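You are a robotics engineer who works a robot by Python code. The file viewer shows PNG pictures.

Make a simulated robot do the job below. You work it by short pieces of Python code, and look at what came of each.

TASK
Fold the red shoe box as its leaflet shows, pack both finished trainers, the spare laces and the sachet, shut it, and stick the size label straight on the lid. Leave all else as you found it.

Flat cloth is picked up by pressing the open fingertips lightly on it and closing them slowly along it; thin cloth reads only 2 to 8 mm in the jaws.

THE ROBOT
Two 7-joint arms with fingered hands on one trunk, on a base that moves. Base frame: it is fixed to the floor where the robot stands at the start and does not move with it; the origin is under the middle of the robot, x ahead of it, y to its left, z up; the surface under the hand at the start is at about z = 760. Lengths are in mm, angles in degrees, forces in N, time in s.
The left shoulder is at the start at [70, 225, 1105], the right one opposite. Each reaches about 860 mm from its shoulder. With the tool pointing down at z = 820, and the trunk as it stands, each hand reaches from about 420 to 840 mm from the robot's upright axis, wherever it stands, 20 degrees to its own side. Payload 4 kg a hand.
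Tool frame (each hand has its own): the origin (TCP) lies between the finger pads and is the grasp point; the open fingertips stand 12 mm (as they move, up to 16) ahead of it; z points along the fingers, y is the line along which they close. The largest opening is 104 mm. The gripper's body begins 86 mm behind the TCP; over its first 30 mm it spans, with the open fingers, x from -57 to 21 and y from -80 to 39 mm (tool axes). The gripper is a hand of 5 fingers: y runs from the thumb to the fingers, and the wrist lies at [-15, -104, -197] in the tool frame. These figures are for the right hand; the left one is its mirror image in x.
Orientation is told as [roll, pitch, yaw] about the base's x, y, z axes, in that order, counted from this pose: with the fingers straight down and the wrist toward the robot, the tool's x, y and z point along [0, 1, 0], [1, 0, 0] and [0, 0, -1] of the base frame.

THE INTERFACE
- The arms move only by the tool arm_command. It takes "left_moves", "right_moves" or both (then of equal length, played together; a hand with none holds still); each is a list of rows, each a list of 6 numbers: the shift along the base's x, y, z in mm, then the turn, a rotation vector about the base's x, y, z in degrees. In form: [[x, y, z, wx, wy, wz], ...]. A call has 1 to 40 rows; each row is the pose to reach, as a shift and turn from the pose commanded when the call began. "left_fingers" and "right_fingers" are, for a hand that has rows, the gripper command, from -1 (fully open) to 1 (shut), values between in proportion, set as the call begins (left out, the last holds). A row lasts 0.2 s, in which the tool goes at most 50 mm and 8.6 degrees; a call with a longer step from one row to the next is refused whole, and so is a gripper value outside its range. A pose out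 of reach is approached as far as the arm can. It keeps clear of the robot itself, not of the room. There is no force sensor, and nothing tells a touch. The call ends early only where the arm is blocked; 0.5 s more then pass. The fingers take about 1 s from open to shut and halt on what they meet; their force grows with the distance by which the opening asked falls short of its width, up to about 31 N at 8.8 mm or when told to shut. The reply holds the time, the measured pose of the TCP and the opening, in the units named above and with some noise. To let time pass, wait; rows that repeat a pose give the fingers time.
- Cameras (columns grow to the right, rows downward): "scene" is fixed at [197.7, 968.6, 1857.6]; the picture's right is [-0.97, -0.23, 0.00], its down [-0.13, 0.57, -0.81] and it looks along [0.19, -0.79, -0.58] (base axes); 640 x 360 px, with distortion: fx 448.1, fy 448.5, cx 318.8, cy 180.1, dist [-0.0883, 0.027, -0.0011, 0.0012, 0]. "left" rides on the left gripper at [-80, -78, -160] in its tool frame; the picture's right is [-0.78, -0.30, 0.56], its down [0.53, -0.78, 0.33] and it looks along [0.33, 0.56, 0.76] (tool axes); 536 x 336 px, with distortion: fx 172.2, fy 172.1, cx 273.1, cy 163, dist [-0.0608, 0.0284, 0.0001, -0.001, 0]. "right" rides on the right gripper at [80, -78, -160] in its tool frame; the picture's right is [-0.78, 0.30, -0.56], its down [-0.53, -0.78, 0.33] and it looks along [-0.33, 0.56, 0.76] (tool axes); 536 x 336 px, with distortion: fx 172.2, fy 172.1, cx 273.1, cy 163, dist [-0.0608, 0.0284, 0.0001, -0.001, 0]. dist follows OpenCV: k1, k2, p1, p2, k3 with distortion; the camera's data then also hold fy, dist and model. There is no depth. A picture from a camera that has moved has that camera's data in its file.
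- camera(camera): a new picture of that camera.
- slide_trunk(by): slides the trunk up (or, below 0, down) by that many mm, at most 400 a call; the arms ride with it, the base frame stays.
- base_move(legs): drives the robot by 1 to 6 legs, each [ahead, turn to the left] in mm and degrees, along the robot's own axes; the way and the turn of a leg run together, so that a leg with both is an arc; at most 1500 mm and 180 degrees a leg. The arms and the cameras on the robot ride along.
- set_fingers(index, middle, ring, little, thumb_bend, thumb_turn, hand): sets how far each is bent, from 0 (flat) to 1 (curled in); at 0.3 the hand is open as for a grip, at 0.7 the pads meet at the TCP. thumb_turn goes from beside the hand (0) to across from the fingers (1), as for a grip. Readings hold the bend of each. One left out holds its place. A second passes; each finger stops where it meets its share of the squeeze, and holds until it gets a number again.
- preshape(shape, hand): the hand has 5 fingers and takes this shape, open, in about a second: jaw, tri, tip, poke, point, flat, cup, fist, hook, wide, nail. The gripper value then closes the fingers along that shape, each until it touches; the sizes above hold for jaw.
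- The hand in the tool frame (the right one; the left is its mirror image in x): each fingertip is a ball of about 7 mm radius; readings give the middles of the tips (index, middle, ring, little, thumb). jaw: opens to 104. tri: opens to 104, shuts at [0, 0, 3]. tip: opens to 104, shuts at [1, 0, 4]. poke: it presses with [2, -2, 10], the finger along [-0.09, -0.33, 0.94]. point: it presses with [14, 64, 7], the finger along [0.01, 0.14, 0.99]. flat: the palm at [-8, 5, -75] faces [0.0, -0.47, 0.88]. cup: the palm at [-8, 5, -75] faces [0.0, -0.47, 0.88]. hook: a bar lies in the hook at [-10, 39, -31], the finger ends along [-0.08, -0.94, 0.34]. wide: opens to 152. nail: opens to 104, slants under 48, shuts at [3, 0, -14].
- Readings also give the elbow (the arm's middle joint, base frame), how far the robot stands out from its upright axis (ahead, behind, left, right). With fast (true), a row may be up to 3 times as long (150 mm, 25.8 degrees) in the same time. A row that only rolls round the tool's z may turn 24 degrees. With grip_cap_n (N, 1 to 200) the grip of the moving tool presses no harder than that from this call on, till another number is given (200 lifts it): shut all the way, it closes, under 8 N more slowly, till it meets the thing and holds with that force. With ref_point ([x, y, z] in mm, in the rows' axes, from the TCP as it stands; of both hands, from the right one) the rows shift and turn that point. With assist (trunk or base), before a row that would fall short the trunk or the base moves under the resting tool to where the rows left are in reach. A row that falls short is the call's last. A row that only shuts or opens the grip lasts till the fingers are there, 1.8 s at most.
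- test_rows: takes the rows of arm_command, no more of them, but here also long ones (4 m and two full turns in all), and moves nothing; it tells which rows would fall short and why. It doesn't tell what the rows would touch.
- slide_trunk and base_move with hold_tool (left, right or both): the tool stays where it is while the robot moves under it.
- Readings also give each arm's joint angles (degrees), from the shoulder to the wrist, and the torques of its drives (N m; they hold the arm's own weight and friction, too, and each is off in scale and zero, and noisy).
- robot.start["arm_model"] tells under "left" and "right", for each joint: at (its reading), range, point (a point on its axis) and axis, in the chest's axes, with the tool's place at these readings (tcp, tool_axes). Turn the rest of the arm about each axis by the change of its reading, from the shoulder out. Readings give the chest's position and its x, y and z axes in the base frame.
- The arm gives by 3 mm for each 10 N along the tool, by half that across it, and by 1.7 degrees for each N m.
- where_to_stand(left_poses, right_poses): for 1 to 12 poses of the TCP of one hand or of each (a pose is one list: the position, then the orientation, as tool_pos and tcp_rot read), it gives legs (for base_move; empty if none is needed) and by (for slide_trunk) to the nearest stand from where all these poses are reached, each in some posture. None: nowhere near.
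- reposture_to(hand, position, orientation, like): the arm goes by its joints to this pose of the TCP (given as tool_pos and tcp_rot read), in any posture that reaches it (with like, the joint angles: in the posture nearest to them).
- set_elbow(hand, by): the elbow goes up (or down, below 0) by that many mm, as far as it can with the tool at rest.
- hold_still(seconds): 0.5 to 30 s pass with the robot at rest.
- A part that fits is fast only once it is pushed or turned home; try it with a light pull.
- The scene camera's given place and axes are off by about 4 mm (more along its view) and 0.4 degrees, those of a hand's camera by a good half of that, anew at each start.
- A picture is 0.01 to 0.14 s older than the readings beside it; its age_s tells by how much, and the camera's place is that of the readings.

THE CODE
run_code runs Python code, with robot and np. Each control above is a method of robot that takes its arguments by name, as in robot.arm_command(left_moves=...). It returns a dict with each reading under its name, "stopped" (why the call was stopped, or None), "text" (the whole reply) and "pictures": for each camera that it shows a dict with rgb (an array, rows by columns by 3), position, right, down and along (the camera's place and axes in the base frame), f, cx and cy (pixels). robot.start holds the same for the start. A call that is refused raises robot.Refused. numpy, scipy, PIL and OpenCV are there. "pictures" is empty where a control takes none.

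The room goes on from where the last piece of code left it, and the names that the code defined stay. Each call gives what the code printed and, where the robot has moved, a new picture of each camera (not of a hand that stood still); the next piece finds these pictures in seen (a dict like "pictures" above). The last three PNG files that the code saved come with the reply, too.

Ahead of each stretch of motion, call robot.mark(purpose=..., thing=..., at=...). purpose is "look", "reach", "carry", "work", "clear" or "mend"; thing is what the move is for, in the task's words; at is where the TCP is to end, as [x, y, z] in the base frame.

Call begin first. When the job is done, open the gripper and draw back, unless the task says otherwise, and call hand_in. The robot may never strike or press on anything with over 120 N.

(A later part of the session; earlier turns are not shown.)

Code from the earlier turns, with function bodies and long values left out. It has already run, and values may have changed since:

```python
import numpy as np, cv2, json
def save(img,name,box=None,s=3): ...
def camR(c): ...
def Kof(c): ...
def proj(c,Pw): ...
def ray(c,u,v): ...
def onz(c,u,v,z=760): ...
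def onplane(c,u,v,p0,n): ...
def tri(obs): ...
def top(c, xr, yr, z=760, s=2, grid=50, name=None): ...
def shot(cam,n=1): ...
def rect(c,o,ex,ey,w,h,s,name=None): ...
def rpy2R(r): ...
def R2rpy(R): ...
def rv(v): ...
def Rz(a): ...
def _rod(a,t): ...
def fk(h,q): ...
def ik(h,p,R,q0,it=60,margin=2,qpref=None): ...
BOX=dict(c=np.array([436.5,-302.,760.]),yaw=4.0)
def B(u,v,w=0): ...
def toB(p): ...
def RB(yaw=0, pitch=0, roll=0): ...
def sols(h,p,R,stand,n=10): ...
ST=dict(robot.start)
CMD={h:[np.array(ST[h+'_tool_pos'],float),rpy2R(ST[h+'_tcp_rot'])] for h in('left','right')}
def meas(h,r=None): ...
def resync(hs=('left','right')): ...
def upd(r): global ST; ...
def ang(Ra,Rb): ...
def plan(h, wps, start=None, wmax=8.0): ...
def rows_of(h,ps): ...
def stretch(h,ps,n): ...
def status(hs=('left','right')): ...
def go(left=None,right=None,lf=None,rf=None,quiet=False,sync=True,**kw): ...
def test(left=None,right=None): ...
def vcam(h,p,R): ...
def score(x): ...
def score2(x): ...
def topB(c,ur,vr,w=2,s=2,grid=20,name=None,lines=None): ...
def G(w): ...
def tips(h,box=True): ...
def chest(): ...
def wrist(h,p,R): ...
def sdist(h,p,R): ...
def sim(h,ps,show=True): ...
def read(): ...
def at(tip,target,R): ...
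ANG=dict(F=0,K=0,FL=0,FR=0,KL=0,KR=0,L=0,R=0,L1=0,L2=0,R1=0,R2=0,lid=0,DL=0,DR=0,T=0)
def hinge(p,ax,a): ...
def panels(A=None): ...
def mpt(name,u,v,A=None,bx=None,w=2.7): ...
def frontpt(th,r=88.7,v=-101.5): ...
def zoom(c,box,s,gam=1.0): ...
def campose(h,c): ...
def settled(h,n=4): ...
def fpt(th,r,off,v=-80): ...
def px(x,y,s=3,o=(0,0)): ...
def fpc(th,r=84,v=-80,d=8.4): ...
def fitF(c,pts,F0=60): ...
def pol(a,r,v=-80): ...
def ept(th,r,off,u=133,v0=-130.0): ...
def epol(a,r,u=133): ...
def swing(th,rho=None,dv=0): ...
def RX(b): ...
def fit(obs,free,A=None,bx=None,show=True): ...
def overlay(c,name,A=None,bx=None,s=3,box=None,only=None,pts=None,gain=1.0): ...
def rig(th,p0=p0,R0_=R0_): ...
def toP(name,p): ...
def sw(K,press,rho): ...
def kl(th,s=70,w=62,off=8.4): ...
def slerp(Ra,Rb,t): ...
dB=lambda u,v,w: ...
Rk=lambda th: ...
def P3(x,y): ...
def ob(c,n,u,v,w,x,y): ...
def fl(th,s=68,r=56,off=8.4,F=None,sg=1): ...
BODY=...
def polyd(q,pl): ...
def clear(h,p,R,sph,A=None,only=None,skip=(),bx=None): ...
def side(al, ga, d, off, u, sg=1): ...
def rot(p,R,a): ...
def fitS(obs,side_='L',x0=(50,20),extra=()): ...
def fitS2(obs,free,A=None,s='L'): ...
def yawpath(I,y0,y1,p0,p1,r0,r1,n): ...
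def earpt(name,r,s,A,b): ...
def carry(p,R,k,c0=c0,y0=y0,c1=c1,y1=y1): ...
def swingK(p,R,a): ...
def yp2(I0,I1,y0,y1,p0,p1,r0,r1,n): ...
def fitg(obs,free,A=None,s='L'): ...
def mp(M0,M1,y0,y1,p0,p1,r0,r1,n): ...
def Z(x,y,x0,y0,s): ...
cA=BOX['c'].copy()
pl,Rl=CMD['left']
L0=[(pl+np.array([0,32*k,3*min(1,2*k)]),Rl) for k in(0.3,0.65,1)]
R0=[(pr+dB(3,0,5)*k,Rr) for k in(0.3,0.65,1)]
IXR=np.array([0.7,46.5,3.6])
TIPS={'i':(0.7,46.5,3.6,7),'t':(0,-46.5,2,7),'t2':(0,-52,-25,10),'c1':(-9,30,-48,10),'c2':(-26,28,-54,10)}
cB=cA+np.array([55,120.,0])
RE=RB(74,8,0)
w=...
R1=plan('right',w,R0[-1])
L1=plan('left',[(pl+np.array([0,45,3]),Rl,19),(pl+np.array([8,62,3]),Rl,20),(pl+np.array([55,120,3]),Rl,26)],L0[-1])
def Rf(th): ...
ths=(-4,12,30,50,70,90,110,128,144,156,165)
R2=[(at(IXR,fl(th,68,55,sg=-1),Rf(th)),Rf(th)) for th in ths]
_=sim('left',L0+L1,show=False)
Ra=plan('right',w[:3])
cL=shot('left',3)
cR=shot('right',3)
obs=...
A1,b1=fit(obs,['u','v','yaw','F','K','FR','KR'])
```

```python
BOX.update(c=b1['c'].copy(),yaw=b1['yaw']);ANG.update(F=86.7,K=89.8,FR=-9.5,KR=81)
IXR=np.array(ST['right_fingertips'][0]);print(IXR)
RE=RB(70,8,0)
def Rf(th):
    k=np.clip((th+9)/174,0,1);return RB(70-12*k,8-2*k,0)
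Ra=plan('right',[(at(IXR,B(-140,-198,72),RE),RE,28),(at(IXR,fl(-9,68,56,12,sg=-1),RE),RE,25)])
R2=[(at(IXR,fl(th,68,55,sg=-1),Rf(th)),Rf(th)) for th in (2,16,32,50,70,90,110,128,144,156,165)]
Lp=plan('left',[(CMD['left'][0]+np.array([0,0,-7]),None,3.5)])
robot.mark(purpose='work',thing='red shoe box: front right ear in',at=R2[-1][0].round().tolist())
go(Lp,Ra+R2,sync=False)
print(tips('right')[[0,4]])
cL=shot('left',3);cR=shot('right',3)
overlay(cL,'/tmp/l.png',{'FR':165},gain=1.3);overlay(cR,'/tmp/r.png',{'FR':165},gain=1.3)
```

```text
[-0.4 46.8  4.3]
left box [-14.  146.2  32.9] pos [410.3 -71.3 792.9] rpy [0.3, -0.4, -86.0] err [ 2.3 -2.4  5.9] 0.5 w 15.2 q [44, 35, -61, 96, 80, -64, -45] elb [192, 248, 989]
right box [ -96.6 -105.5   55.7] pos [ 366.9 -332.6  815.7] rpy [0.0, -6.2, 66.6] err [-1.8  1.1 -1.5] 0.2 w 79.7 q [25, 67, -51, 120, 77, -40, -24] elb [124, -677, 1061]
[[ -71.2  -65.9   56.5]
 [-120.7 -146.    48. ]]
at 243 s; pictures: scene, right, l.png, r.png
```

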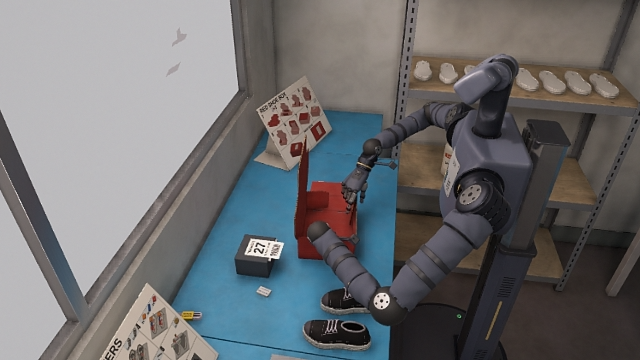

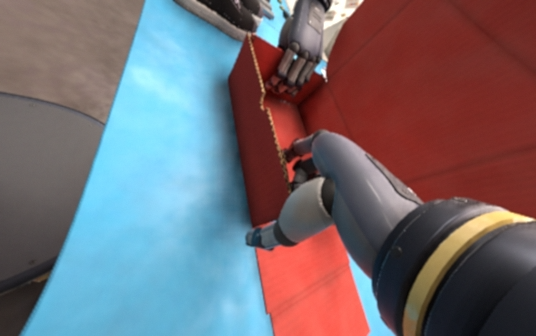

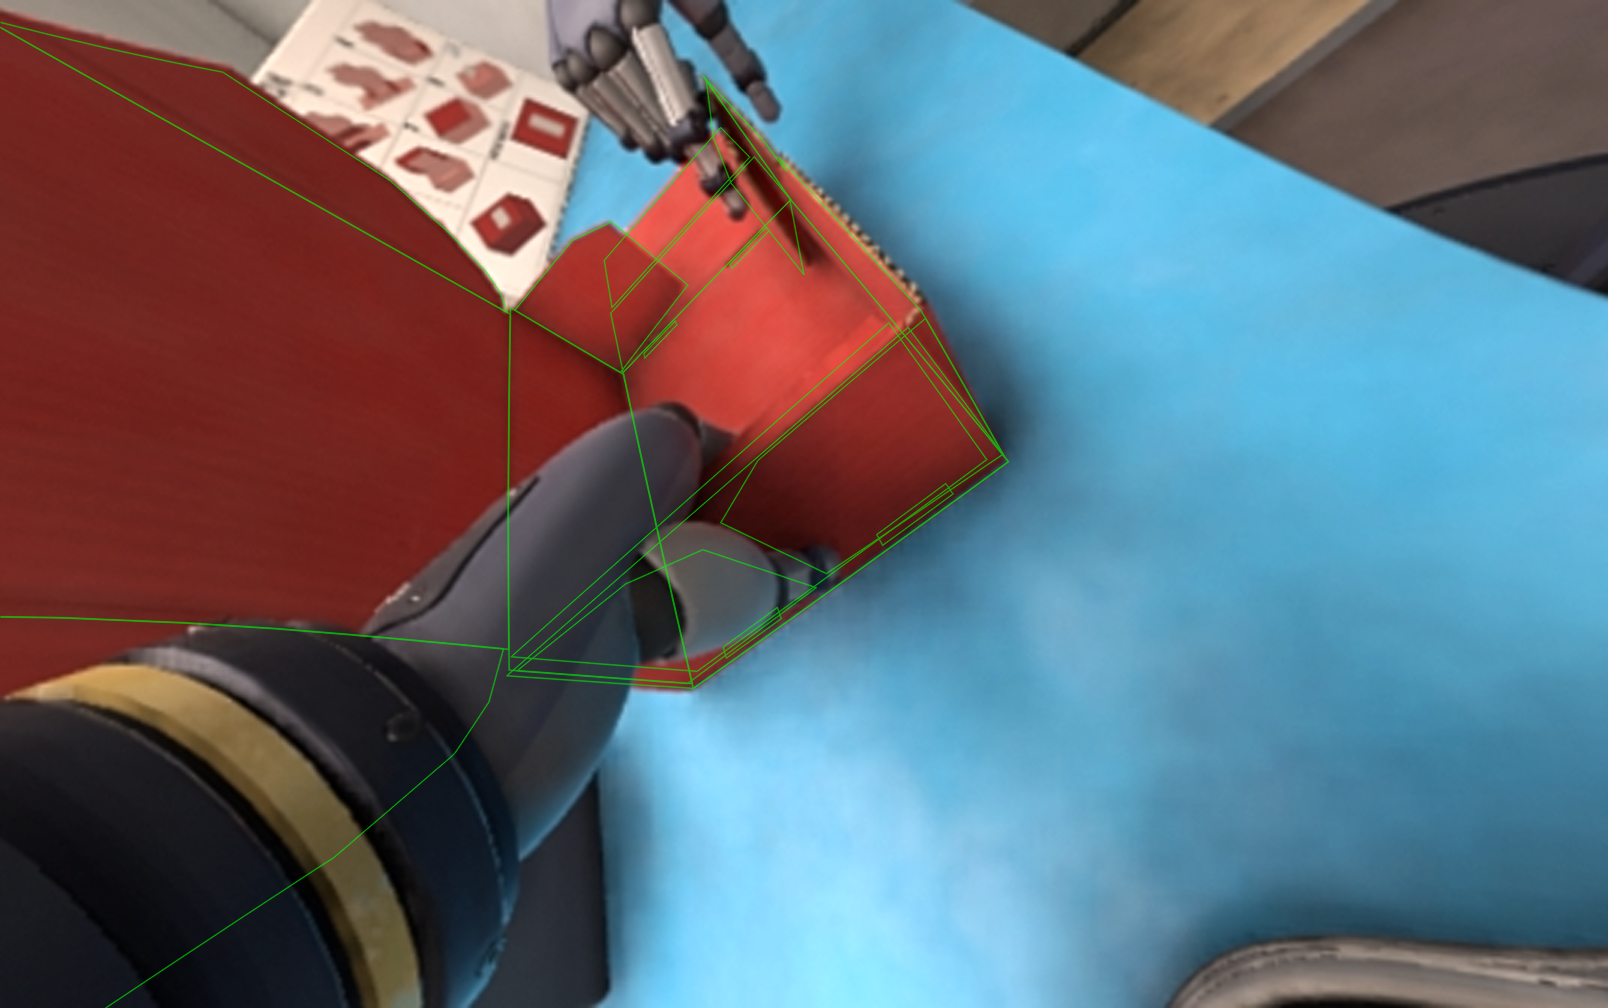

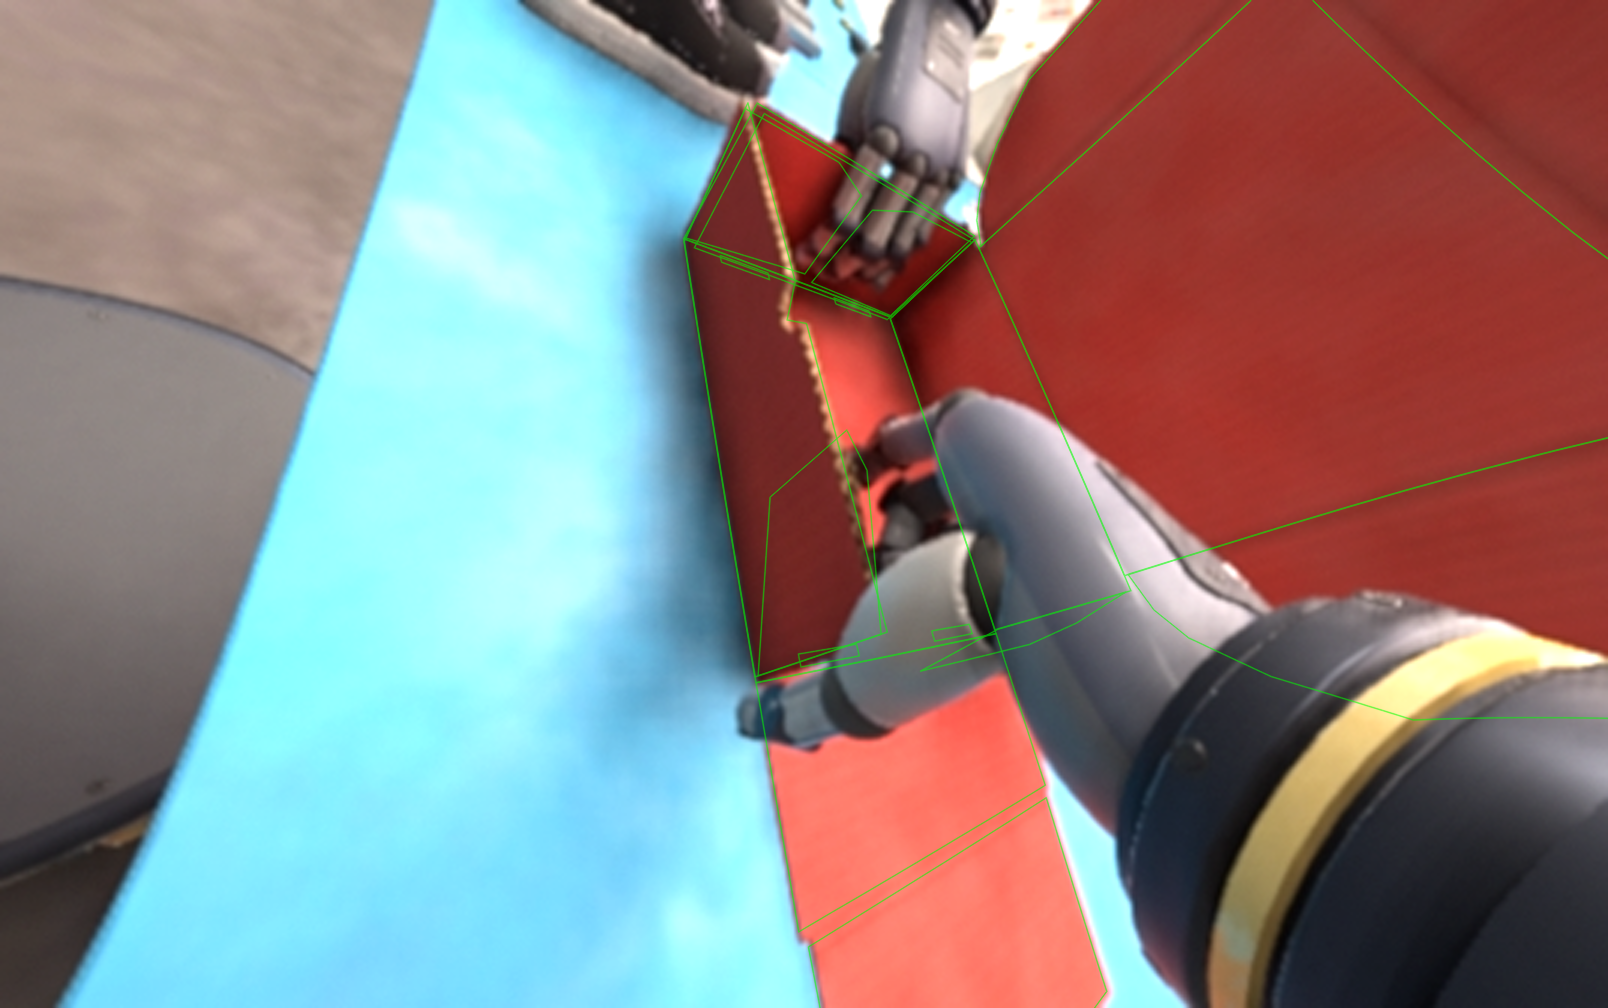

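```python
def kr(th,s=76,w=52,off=8.4):
    t=np.radians(th);return B(92-s*np.sin(t)-off*np.cos(t)*-1*-1*0+off*np.cos(t),-(130.5+s*np.cos(t)+off*np.sin(t)),w)
print([toB(kr(t)).round() for t in(81,100,120)])
RK=RB(86,8,0)
back=[(at(IXR,fl(th,68,55,sg=-1),R),R) for th,R in[(150,RB(60,6,0)),(128,RB(65,6,0)),(104,RB(71,7,0)),(82,RB(77,7,0))]]
nudge=[(at(IXR,B(-4,-160,53),RB(83,8,0)),RB(83,8,0)),(at(IXR,kr(79),RK),RK),(at(IXR,kr(98),RK),RK),(at(IXR,kr(118),RK),RK),(at(IXR,kr(100),RK),RK),(at(IXR,kr(80),RK),RK)]
for p,R in back+nudge: print(clear('right',p,R,{**BODY,**TIPS},{'FR':90},only=['DR','lid','K','T']),end=' ')
o=sim('right',back+nudge)
```

```text
[array([  18., -151.,   52.]), array([  16., -126.,   52.]), array([  22., -100.,   52.])]
(114, 'k4', 'DR') (92, 'k4', 'DR') (78, 'k4', 'DR') (74, 'k4', 'DR') (46, 'k4', 'DR') (19, 'k4', 'DR') (22, 'k4', 'DR') (17, 'k4', 'DR') (22, 'k4', 'DR') (19, 'k4', 'DR') (376, 0, [28, 66, -51, 115, 83, -43, -32], [136, -675, 1056])
(410, 0, [31, 64, -50, 108, 93, -48, -46], [148, -670, 1054])
(445, 0, [33, 63, -49, 99, 103, -55, -61], [155, -666, 1052])
(471, 0, [35, 62, -48, 93, 108, -63, -72], [161, -663, 1052])
(517, 0, [40, 55, -48, 80, 109, -72, -82], [192, -638, 1037])
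(542, 0, [45, 49, -50, 72, 108, -77, -85], [219, -615, 1031])
(529, 0, [44, 49, -50, 76, 107, -74, -81], [218, -613, 1027])
(525, 0, [45, 47, -51, 77, 105, -73, -78], [226, -604, 1023])
(528, 0, [44, 49, -50, 76, 107, -74, -81], [219, -613, 1027])
(541, 0, [45, 49, -50, 72, 108, -77, -85], [219, -615, 1031])
(541, 0, [45, 49, -50, 72, 108, -77, -85], [219, -615, 1031])
at 243 s; pictures: none, as the robot has not moved
```

```python
RO=RB(78,16,0)
out=plan('right',[(at(IXR,B(-25,-215,95),RO),RO,40)],nudge[-1])
robot.mark(purpose='work',thing='red shoe box: back right ear in',at=nudge[3][0].round().tolist())
go(right=back+nudge+out)
cL=shot('left',3);cR=shot('right',3)
overlay(cL,'/tmp/l.png',{'FR':90,'KR':90},gain=1.3,s=6,box=(150,10,330,150));overlay(cR,'/tmp/r.png',{'FR':90,'KR':90},gain=1.3)
```

```text
right box [ -36.7 -259.6   86.3] pos [ 449.5 -475.8  846.3] rpy [-0.2, -16.3, 86.9] err [-1.7  0.5  0.1] 0.4 w 81.2 q [32, 64, -39, 80, 123, -74, -88] elb [151, -669, 1057]
at 246 s; pictures: scene, right, l.png, r.png
```

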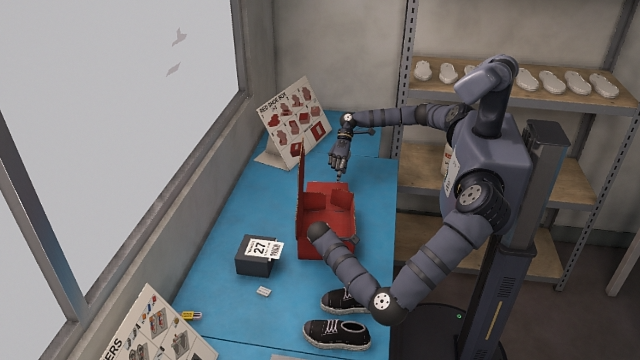

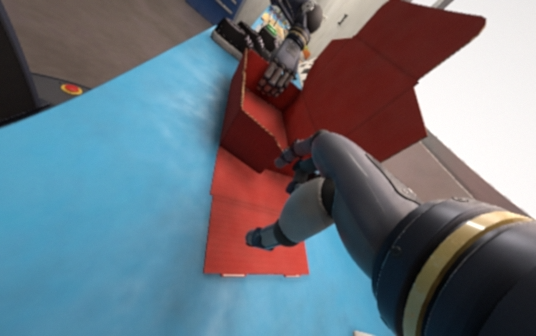

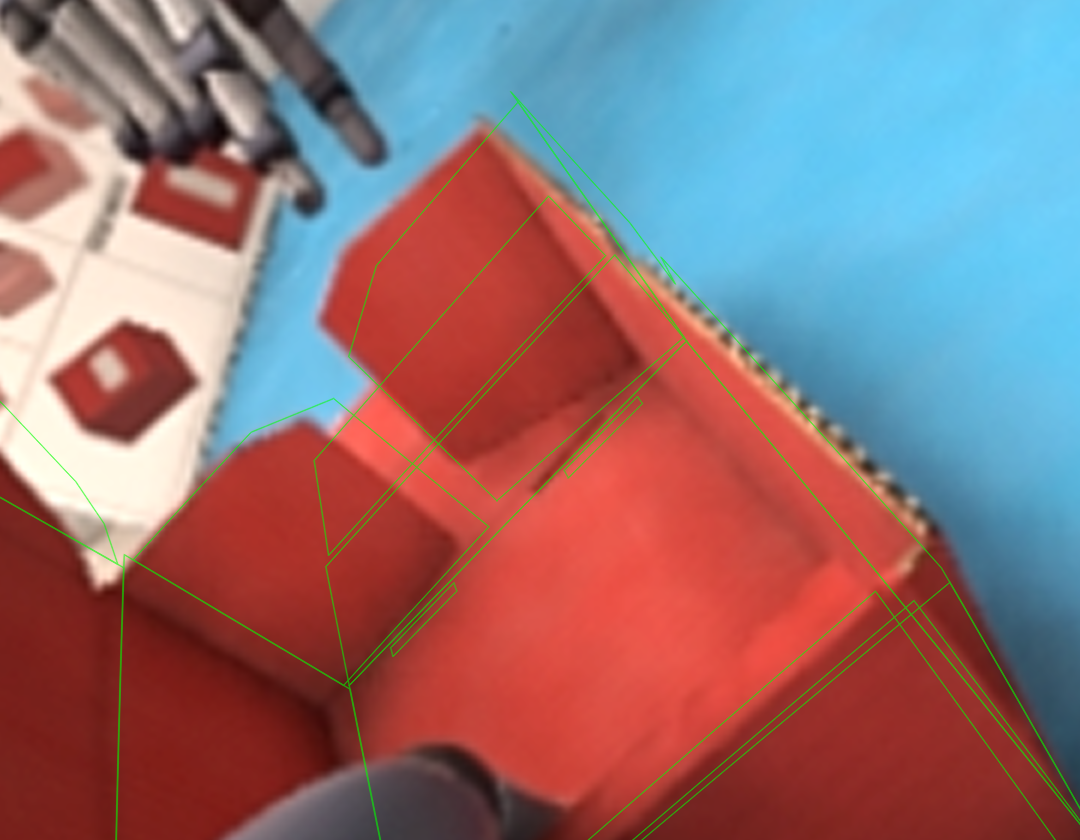

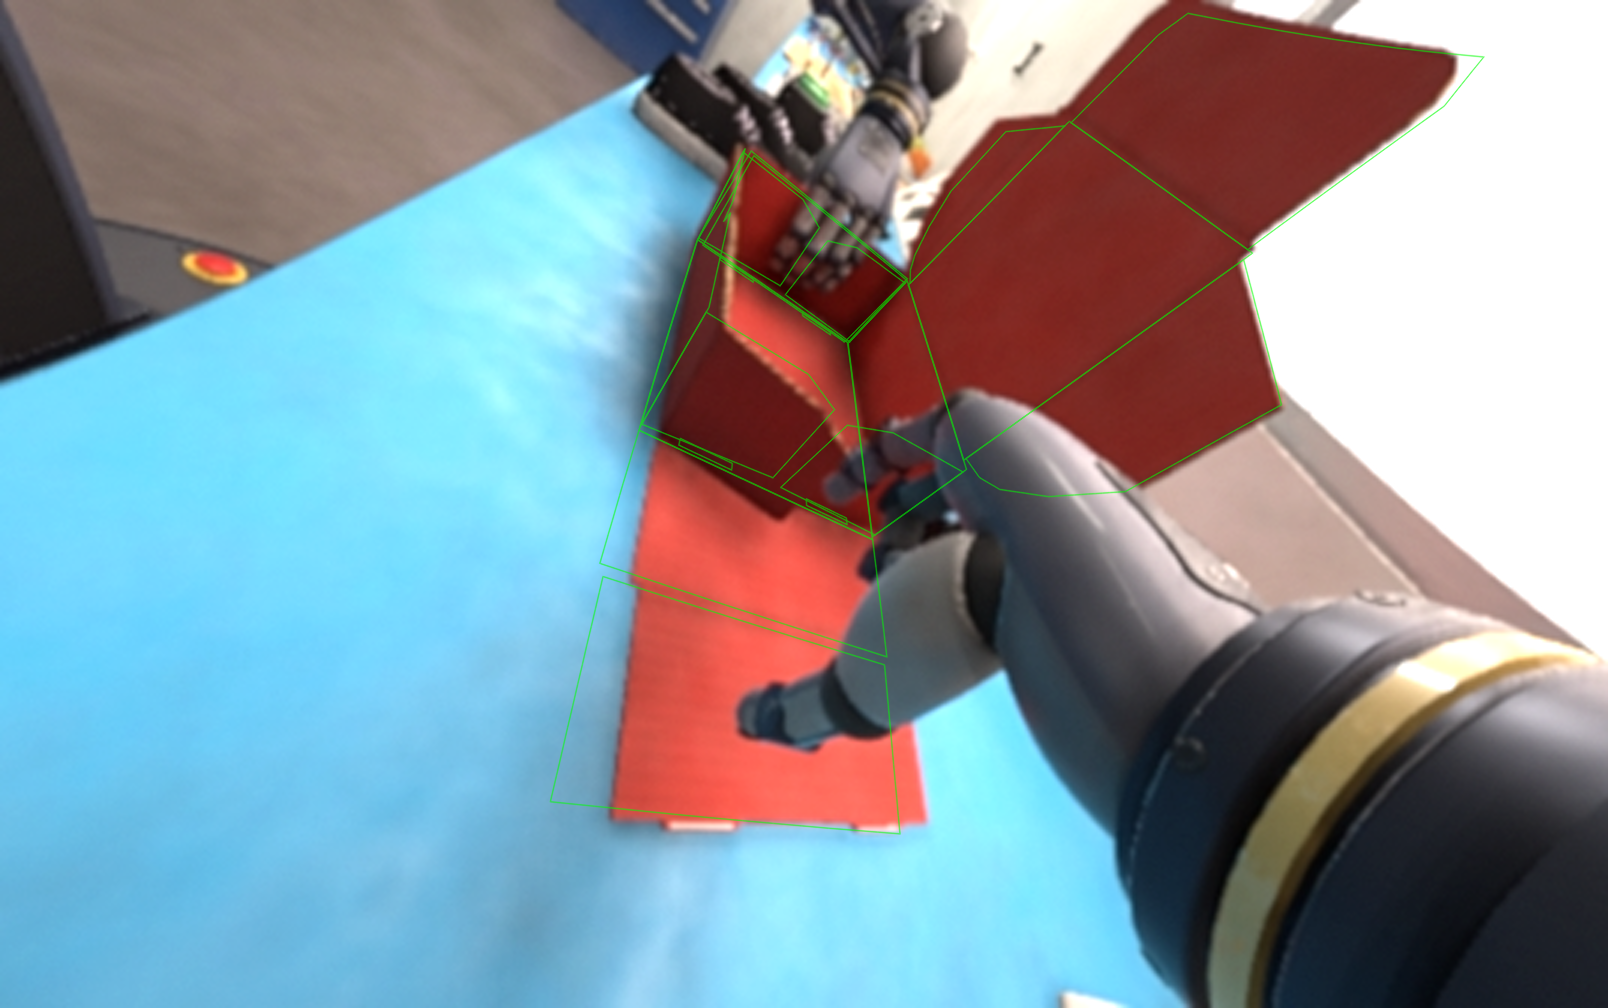

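```python
Z6=lambda x,y:Z(x,y,150,10,6)
obs=[(cL,'F',-183,-130.5,2)+Z6(480,121),(cL,'K',183,-124,2.7)+Z6(100,589),(cL,'FR',-165,-218,2)+Z6(319,320),(cL,'FR',-97,-218,2)+Z6(463,458),(cL,'KR',97,-218,2)+Z6(458,547),(cL,'KR',165,-218,2)+Z6(305,418),(cL,'F',-183,131,0)+Z6(940,533),(cL,'base',92,-130,2.7)+Z6(333,710),
ob(cR,'R2',-86,-322,1.4,612,820),ob(cR,'R2',86,-322,1.4,928,822),ob(cR,'R',-92,-225,1.4,630,579),ob(cR,'F',-183,131,1.4,738,148),ob(cR,'DR',328,-204,2.7,1280,406),ob(cR,'FR',-97,-218,1.4,780,520),ob(cR,'F',-183,-130.5,1.4,727,325)]
A1,b1=fit(obs,['u','v','yaw','F','K','FR','KR'],{'FR':80,'KR':90})
overlay(cL,'/tmp/l.png',A1,b1,gain=1.3,s=6,box=(150,10,330,150));overlay(cR,'/tmp/r.png',A1,b1,gain=1.5,s=6,box=(190,40,350,200))
```

```text
{'u': 6.5, 'v': 0.5, 'yaw': 2.8, 'F': 85.3, 'K': 91.0, 'FR': 65.3, 'KR': 82.2} c [ 452.7 -212.2  760. ] yaw 11.5 res [ 0.1 -0.1  1.3  0.4  0.7  0.4  0.   1.3  0.6 -0.9  0.9 -0.2  1.4  0.2
 -0.8  1.1 -0.6 -0.6 -0.2  0.9  1.3  0.9  1.3  0.1  0.5  0.6  0.3  1.4
  0.  -0.4]
at 246 s; pictures: l.png, r.png
```

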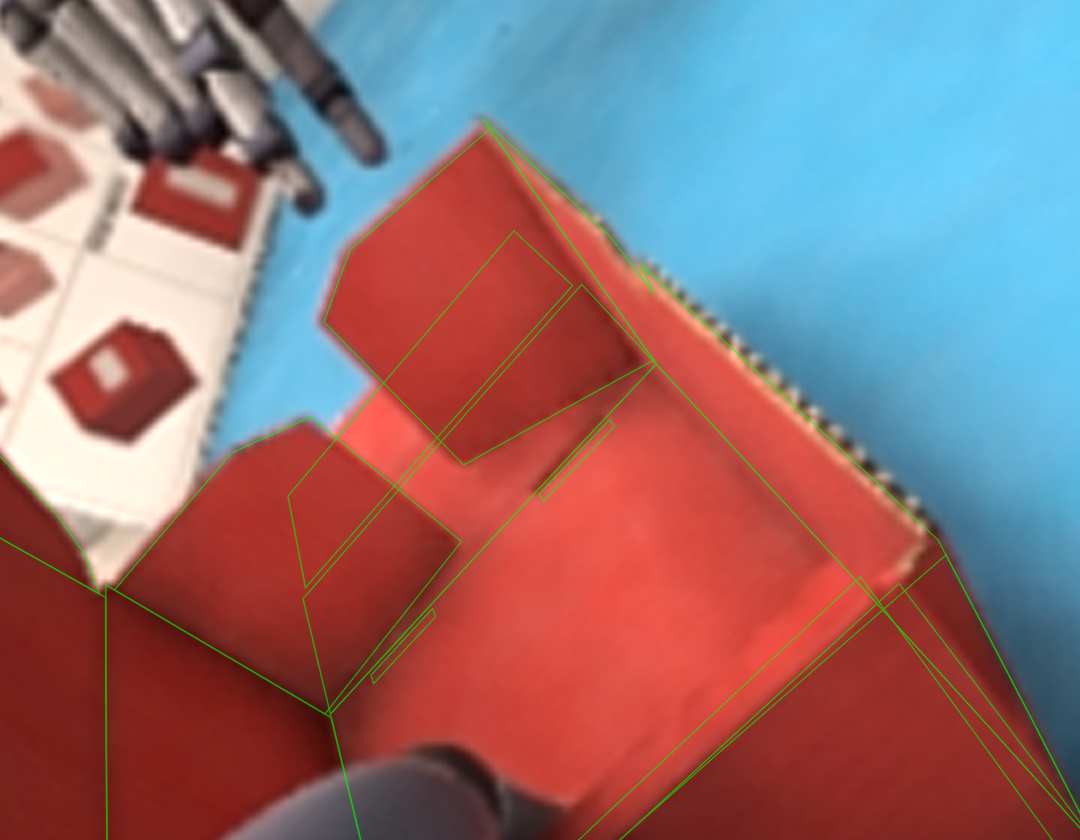

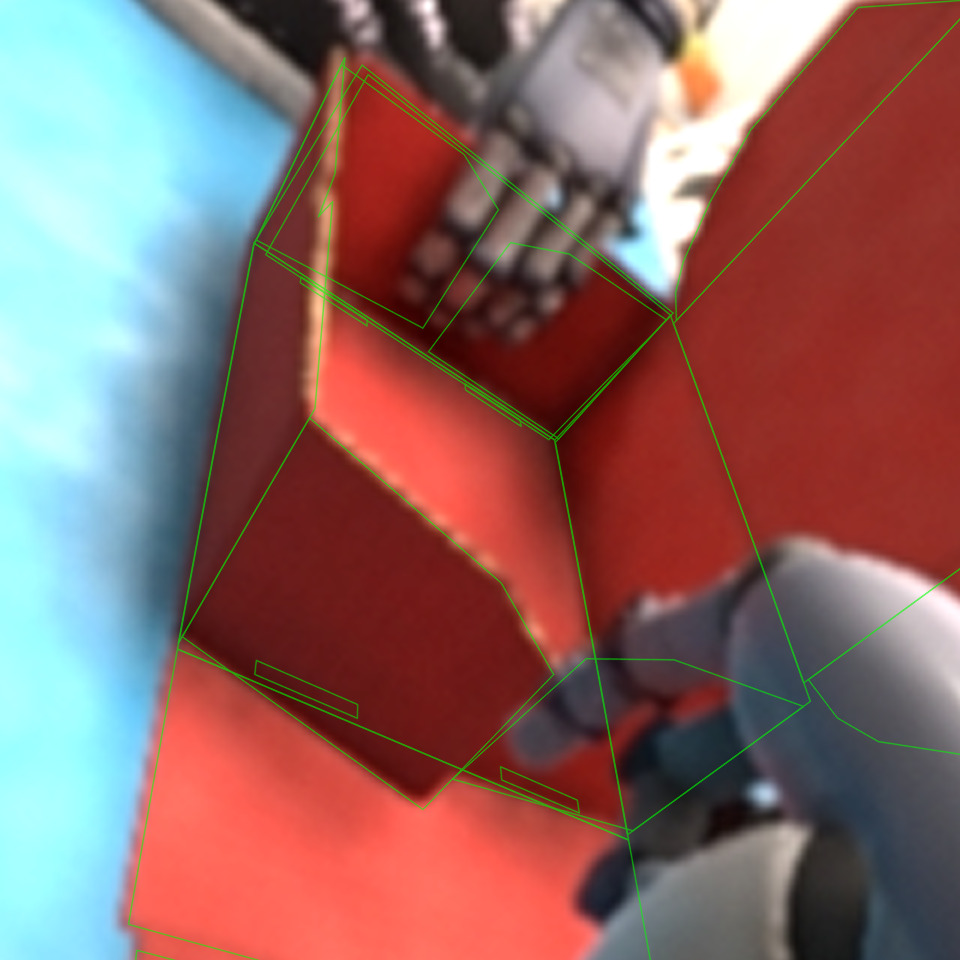

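```python
BOX.update(c=b1['c'].copy(),yaw=b1['yaw']);ANG.update(F=85.3,K=91,FR=65,KR=82)
print([toB(B(0,0,0)+RB(75,8,s)@np.array([0,0,-100.])).round() for s in(20,-20)])
def Rk2(th):
    k=np.clip((th-80)/85,0,1);return RB(76-6*k,8+4*k,(10+18*k)*SG)
SG=1 if toB(B(0,0,0)+RB(75,8,20)@np.array([0,0,-100.]))[0]<toB(B(0,0,0)+RB(75,8,-20)@np.array([0,0,-100.]))[0] else -1
a0=plan('right',[(at(IXR,B(14,-178,60),Rk2(80)),Rk2(80),32)])
kth=(78,96,114,132,148,160,169)
sw=[(at(IXR,kr(t,72,54),Rk2(t)),Rk2(t)) for t in kth]
ret=[(at(IXR,kr(t,72,54),Rk2(t)),Rk2(t)) for t in(169,152,130,108,88)]
for t,(p,R) in zip(kth,sw): print(t,clear('right',p,R,{**BODY,**TIPS},{'KR':t},only=['DR','lid','K','T']),clear('right',p,R,{**BODY,**TIPS},only=['FR','F']),clear('right',p,R,{**BODY,**{k:v for k,v in TIPS.items() if k!='i'}},{'KR':t},only=['KR']))
def Rf(th):
    k=np.clip((th-55)/95,0,1);return RB(66-40*k,6-3*k,0)
a1=plan('right',[(at(IXR,B(10,-175,55),RB(72,7,6*SG)),RB(72,7,6*SG),35),(at(IXR,B(-12,-188,56),RB(69,6,2*SG)),RB(69,6,2*SG),35)],ret[-1])
fth=(56,74,92,109,125,139,150)
sf=[(at(IXR,fl(t,68,57,sg=-1),Rf(t)),Rf(t)) for t in fth]
for t,(p,R) in zip(fth,sf): print(t,clear('right',p,R,{**BODY,**{k:v for k,v in TIPS.items() if k!='i'}},{'FR':t},only=['FR','F','KR']),toB(p).round())
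o=sim('right',a0+sw+ret+a1+sf);r=test(right=a0+sw+ret+a1+sf)
```

```text
[array([ 30., -21.,  93.]), array([-36.,  -4.,  93.])]
78 (38, 'k4', 'DR') (33, 'c1', 'FR') (28, 'c1', 'KR')
96 (49, 'k4', 'DR') (28, 'c1', 'FR') (29, 'c1', 'KR')
114 (55, 'k4', 'DR') (23, 't', 'FR') (29, 'c1', 'KR')
132 (51, 'i', 'K') (6, 'tm', 'FR') (29, 'c1', 'KR')
148 (37, 'i', 'K') (-7, 'tm', 'FR') (28, 'c1', 'KR')
160 (25, 'i', 'K') (-1, 'tm', 'FR') (28, 'c2', 'KR')
169 (14, 'i', 'K') (8, 'tm', 'FR') (26, 'c2', 'KR')
56 (28, 'c1', 'FR') [ -65. -218.   62.]
74 (29, 'c1', 'FR') [ -59. -197.   63.]
92 (27, 'c1', 'FR') [ -59. -172.   64.]
109 (24, 'c1', 'FR') [ -64. -148.   64.]
125 (19, 't', 'F') [ -74. -126.   64.]
139 (16, 'c1', 'FR') [ -87. -108.   64.]
150 (14, 'c1', 'FR') [-98. -96.  63.]
(514, 0, [34, 61, -41, 81, 118, -70, -87], [160, -663, 1049])
(505, 0, [38, 54, -46, 83, 104, -61, -80], [187, -637, 1028])
(449, 0, [32, 55, -48, 98, 90, -40, -68], [169, -640, 1016])
(450, 0, [32, 50, -50, 98, 77, -33, -60], [181, -619, 997])
(450, 0, [32, 56, -49, 98, 92, -40, -69], [169, -642, 1019])
(497, 0, [37, 57, -47, 86, 105, -59, -78], [180, -647, 1037])
(459, 0, [32, 68, -47, 96, 109, -56, -67], [139, -681, 1070])
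(380, 0, [32, 68, -54, 114, 74, -40, -14], [137, -682, 1071])
(310, 0, [24, 64, -52, 129, 37, -51, 31], [131, -670, 1040])
(310, 0, [24, 64, -52, 129, 37, -51, 31], [131, -670, 1040])
every row is in reach
right fingertips at the last pose, as now bent (base frame): [[414.0, -297.0, 822.0], [376.0, -336.0, 870.0], [383.0, -351.0, 878.0], [389.0, -360.0, 885.0], [338.0, -354.0, 818.0]]
at 246 s; pictures: scene
```

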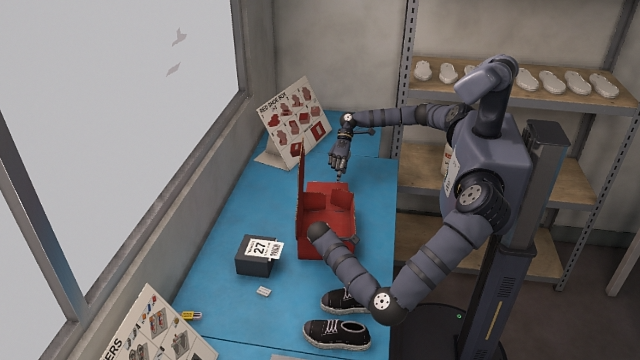

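```python
NOI={**BODY,**{k:v for k,v in TIPS.items() if k!='i'}}
for y in(78,86,94):
  for ro in(14,20,26):
    res=[]
    for t in (96,114,132,148,160,169):
        k=np.clip((t-80)/85,0,1);R=RB(76+(y-76)*min(1,2*k),8,-(12+(ro-12)*k));p=at(IXR,kr(t,72,54),R)
        res.append((clear('right',p,R,BODY,only=['DR','lid','K','T'])[0],clear('right',p,R,NOI,only=['FR','F'])[0],clear('right',p,R,NOI,{'KR':t},only=['KR'])[0]))
    print(y,ro,np.min(res,0))
```

```text
78 14 [-3 17 15]
78 20 [ 9 12 19]
78 26 [20  7 23]
86 14 [-9 27 13]
86 20 [ 2 24 17]
86 26 [14 20 20]
94 14 [-14  31  11]
94 20 [-4 30 14]
94 26 [ 8 29 18]
at 246 s; pictures: none, as the robot has not moved
```

```python
def Rk2(th):
    k=np.clip((th-80)/86,0,1);return RB(78+10*min(1,2*k),8,-(12+20*k))
a0=plan('right',[(at(IXR,B(14,-178,60),Rk2(80)),Rk2(80),32)])
kth=(78,96,114,132,147,158,166)
sw=[(at(IXR,kr(t,72,54),Rk2(t)),Rk2(t)) for t in kth]
ret=[(at(IXR,kr(t,72,54),Rk2(t)),Rk2(t)) for t in(166,150,128,106,86)]
print(np.min([(clear('right',p,R,BODY,only=['DR','lid','K','T'])[0],clear('right',p,R,NOI,only=['FR','F'])[0]) for p,R in sw],0))
a1=plan('right',[(at(IXR,B(10,-175,55),RB(73,7,-8)),RB(73,7,-8),35),(at(IXR,B(-12,-188,56),RB(69,6,-3)),RB(69,6,-3),35)],ret[-1])
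path=a0+sw+ret+a1+sf
path=plan('right',[(p,R,45) for p,R in path],wmax=8.5);print(len(path))
r=test(right=path)
if 'every row is in reach' in r['text']:
    robot.mark(purpose='mend',thing='red shoe box: right ears in',at=path[-1][0].round().tolist())
    go(right=path);print(tips('right')[[0,4]])
    cL=shot('left',3);cR=shot('right',3)
    overlay(cL,'/tmp/l.png',{'FR':150,'KR':90},gain=1.3,s=6,box=(150,10,330,150));overlay(cR,'/tmp/r.png',{'FR':150,'KR':90},gain=1.3)
```

```text
[28 18]
24
every row is in reach
right fingertips at the last pose, as now bent (base frame): [[414.0, -297.0, 822.0], [376.0, -336.0, 870.0], [383.0, -351.0, 878.0], [389.0, -360.0, 885.0], [338.0, -354.0, 818.0]]
right box [-98.3 -92.1  61.8] pos [ 374.8 -322.1  821.8] rpy [0.2, -3.1, 37.4] err [-0.3  3.9 -1.6] 0.3 w 81.4 q [21, 62, -48, 129, 36, -53, 29] elb [122, -667, 1028]
[[ -56.   -71.5   60.4]
 [-140.5 -113.8   56.6]]
at 252 s; pictures: scene, right, l.png, r.png
```

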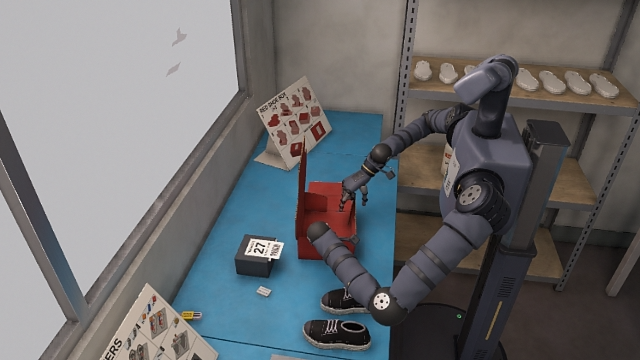

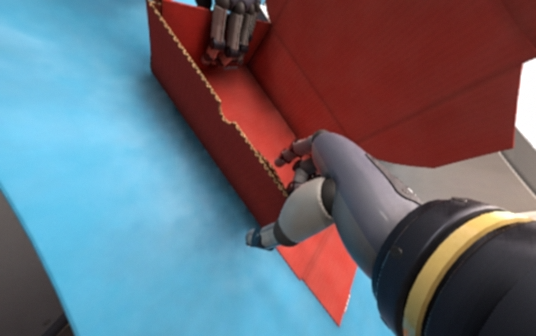

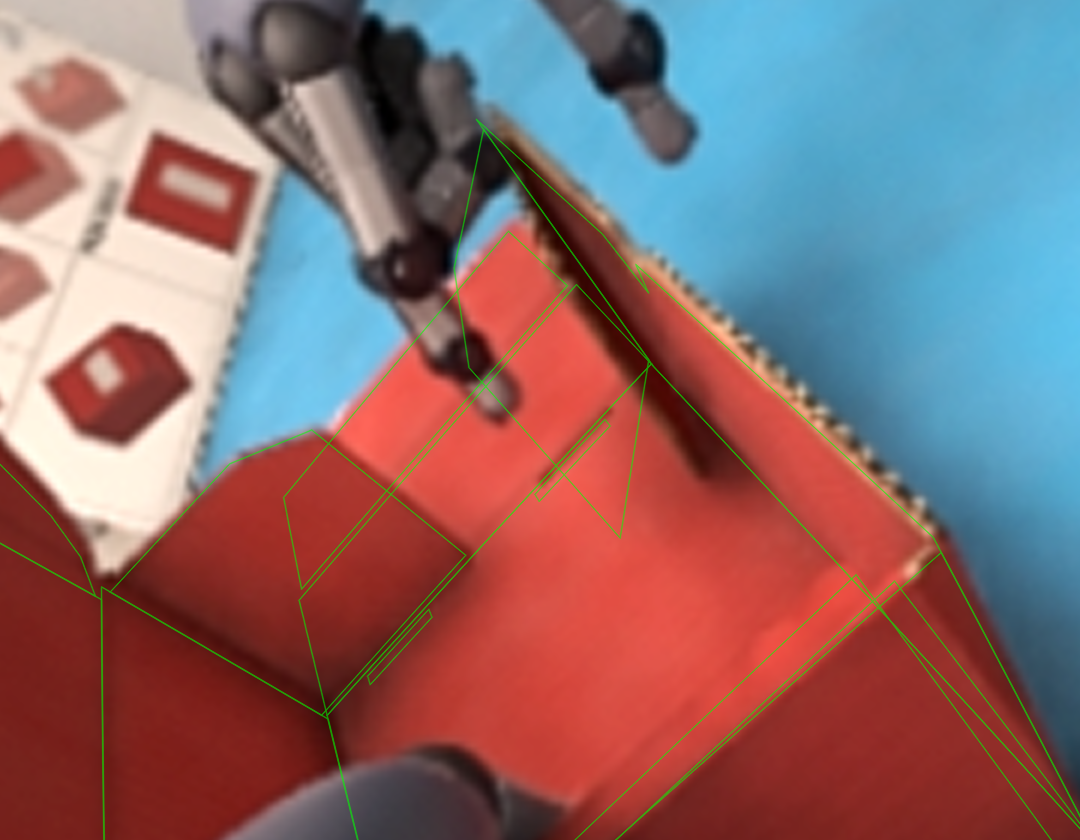

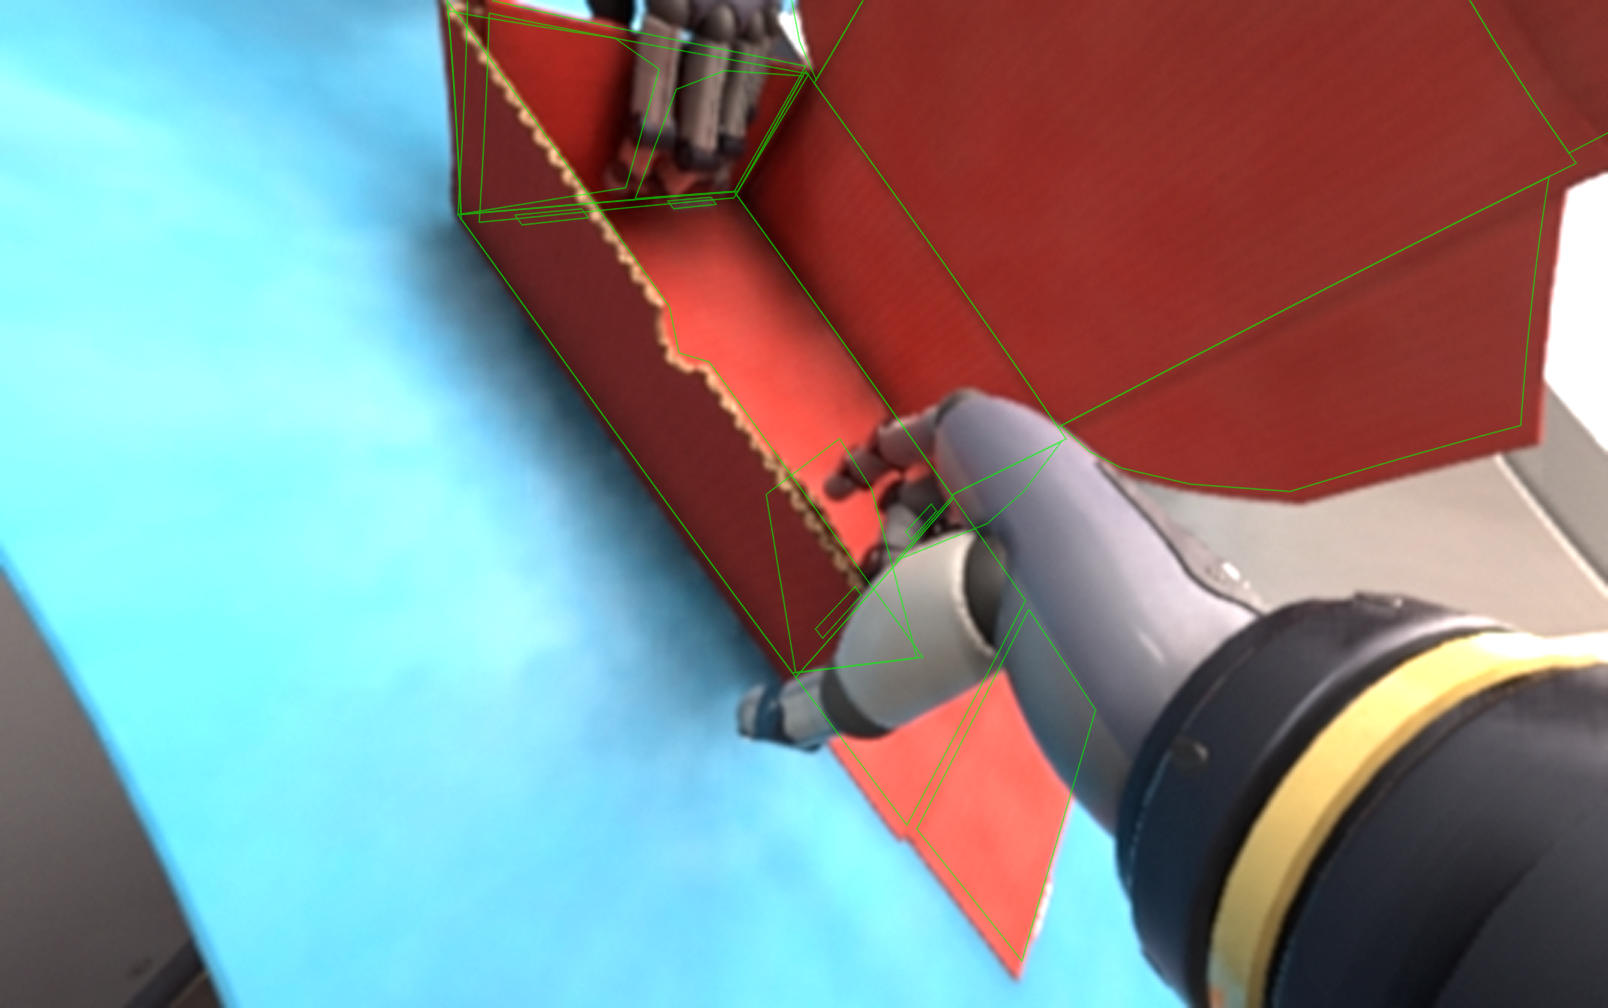

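```python
bk=[(at(IXR,fl(t,68,57,sg=-1),Rf(t)),Rf(t)) for t in(139,125,109,92,74,58)]
RO=RB(72,14,0)
bk+=plan('right',[(at(IXR,B(-40,-215,75),RO),RO,40)],bk[-1])
bk=plan('right',[(p,R,45) for p,R in bk],wmax=8.5)
robot.mark(purpose='clear',thing='red shoe box: front right ear',at=bk[-1][0].round().tolist())
go(right=bk)
cL=shot('left',3);cR=shot('right',3)
overlay(cL,'/tmp/l.png',{'FR':90,'KR':90},gain=1.3,s=6,box=(150,10,330,150));overlay(cR,'/tmp/r.png',{'FR':90,'KR':90},gain=1.3)
```

```text
right box [ -57.1 -258.9   67.3] pos [ 448.5 -477.3  827.3] rpy [-0.2, -14.1, 83.3] err [-2.4  0.2 -0.6] 0.4 w 81.4 q [33, 66, -46, 81, 124, -67, -88] elb [149, -674, 1064]
at 254 s; pictures: scene, right, l.png, r.png
```

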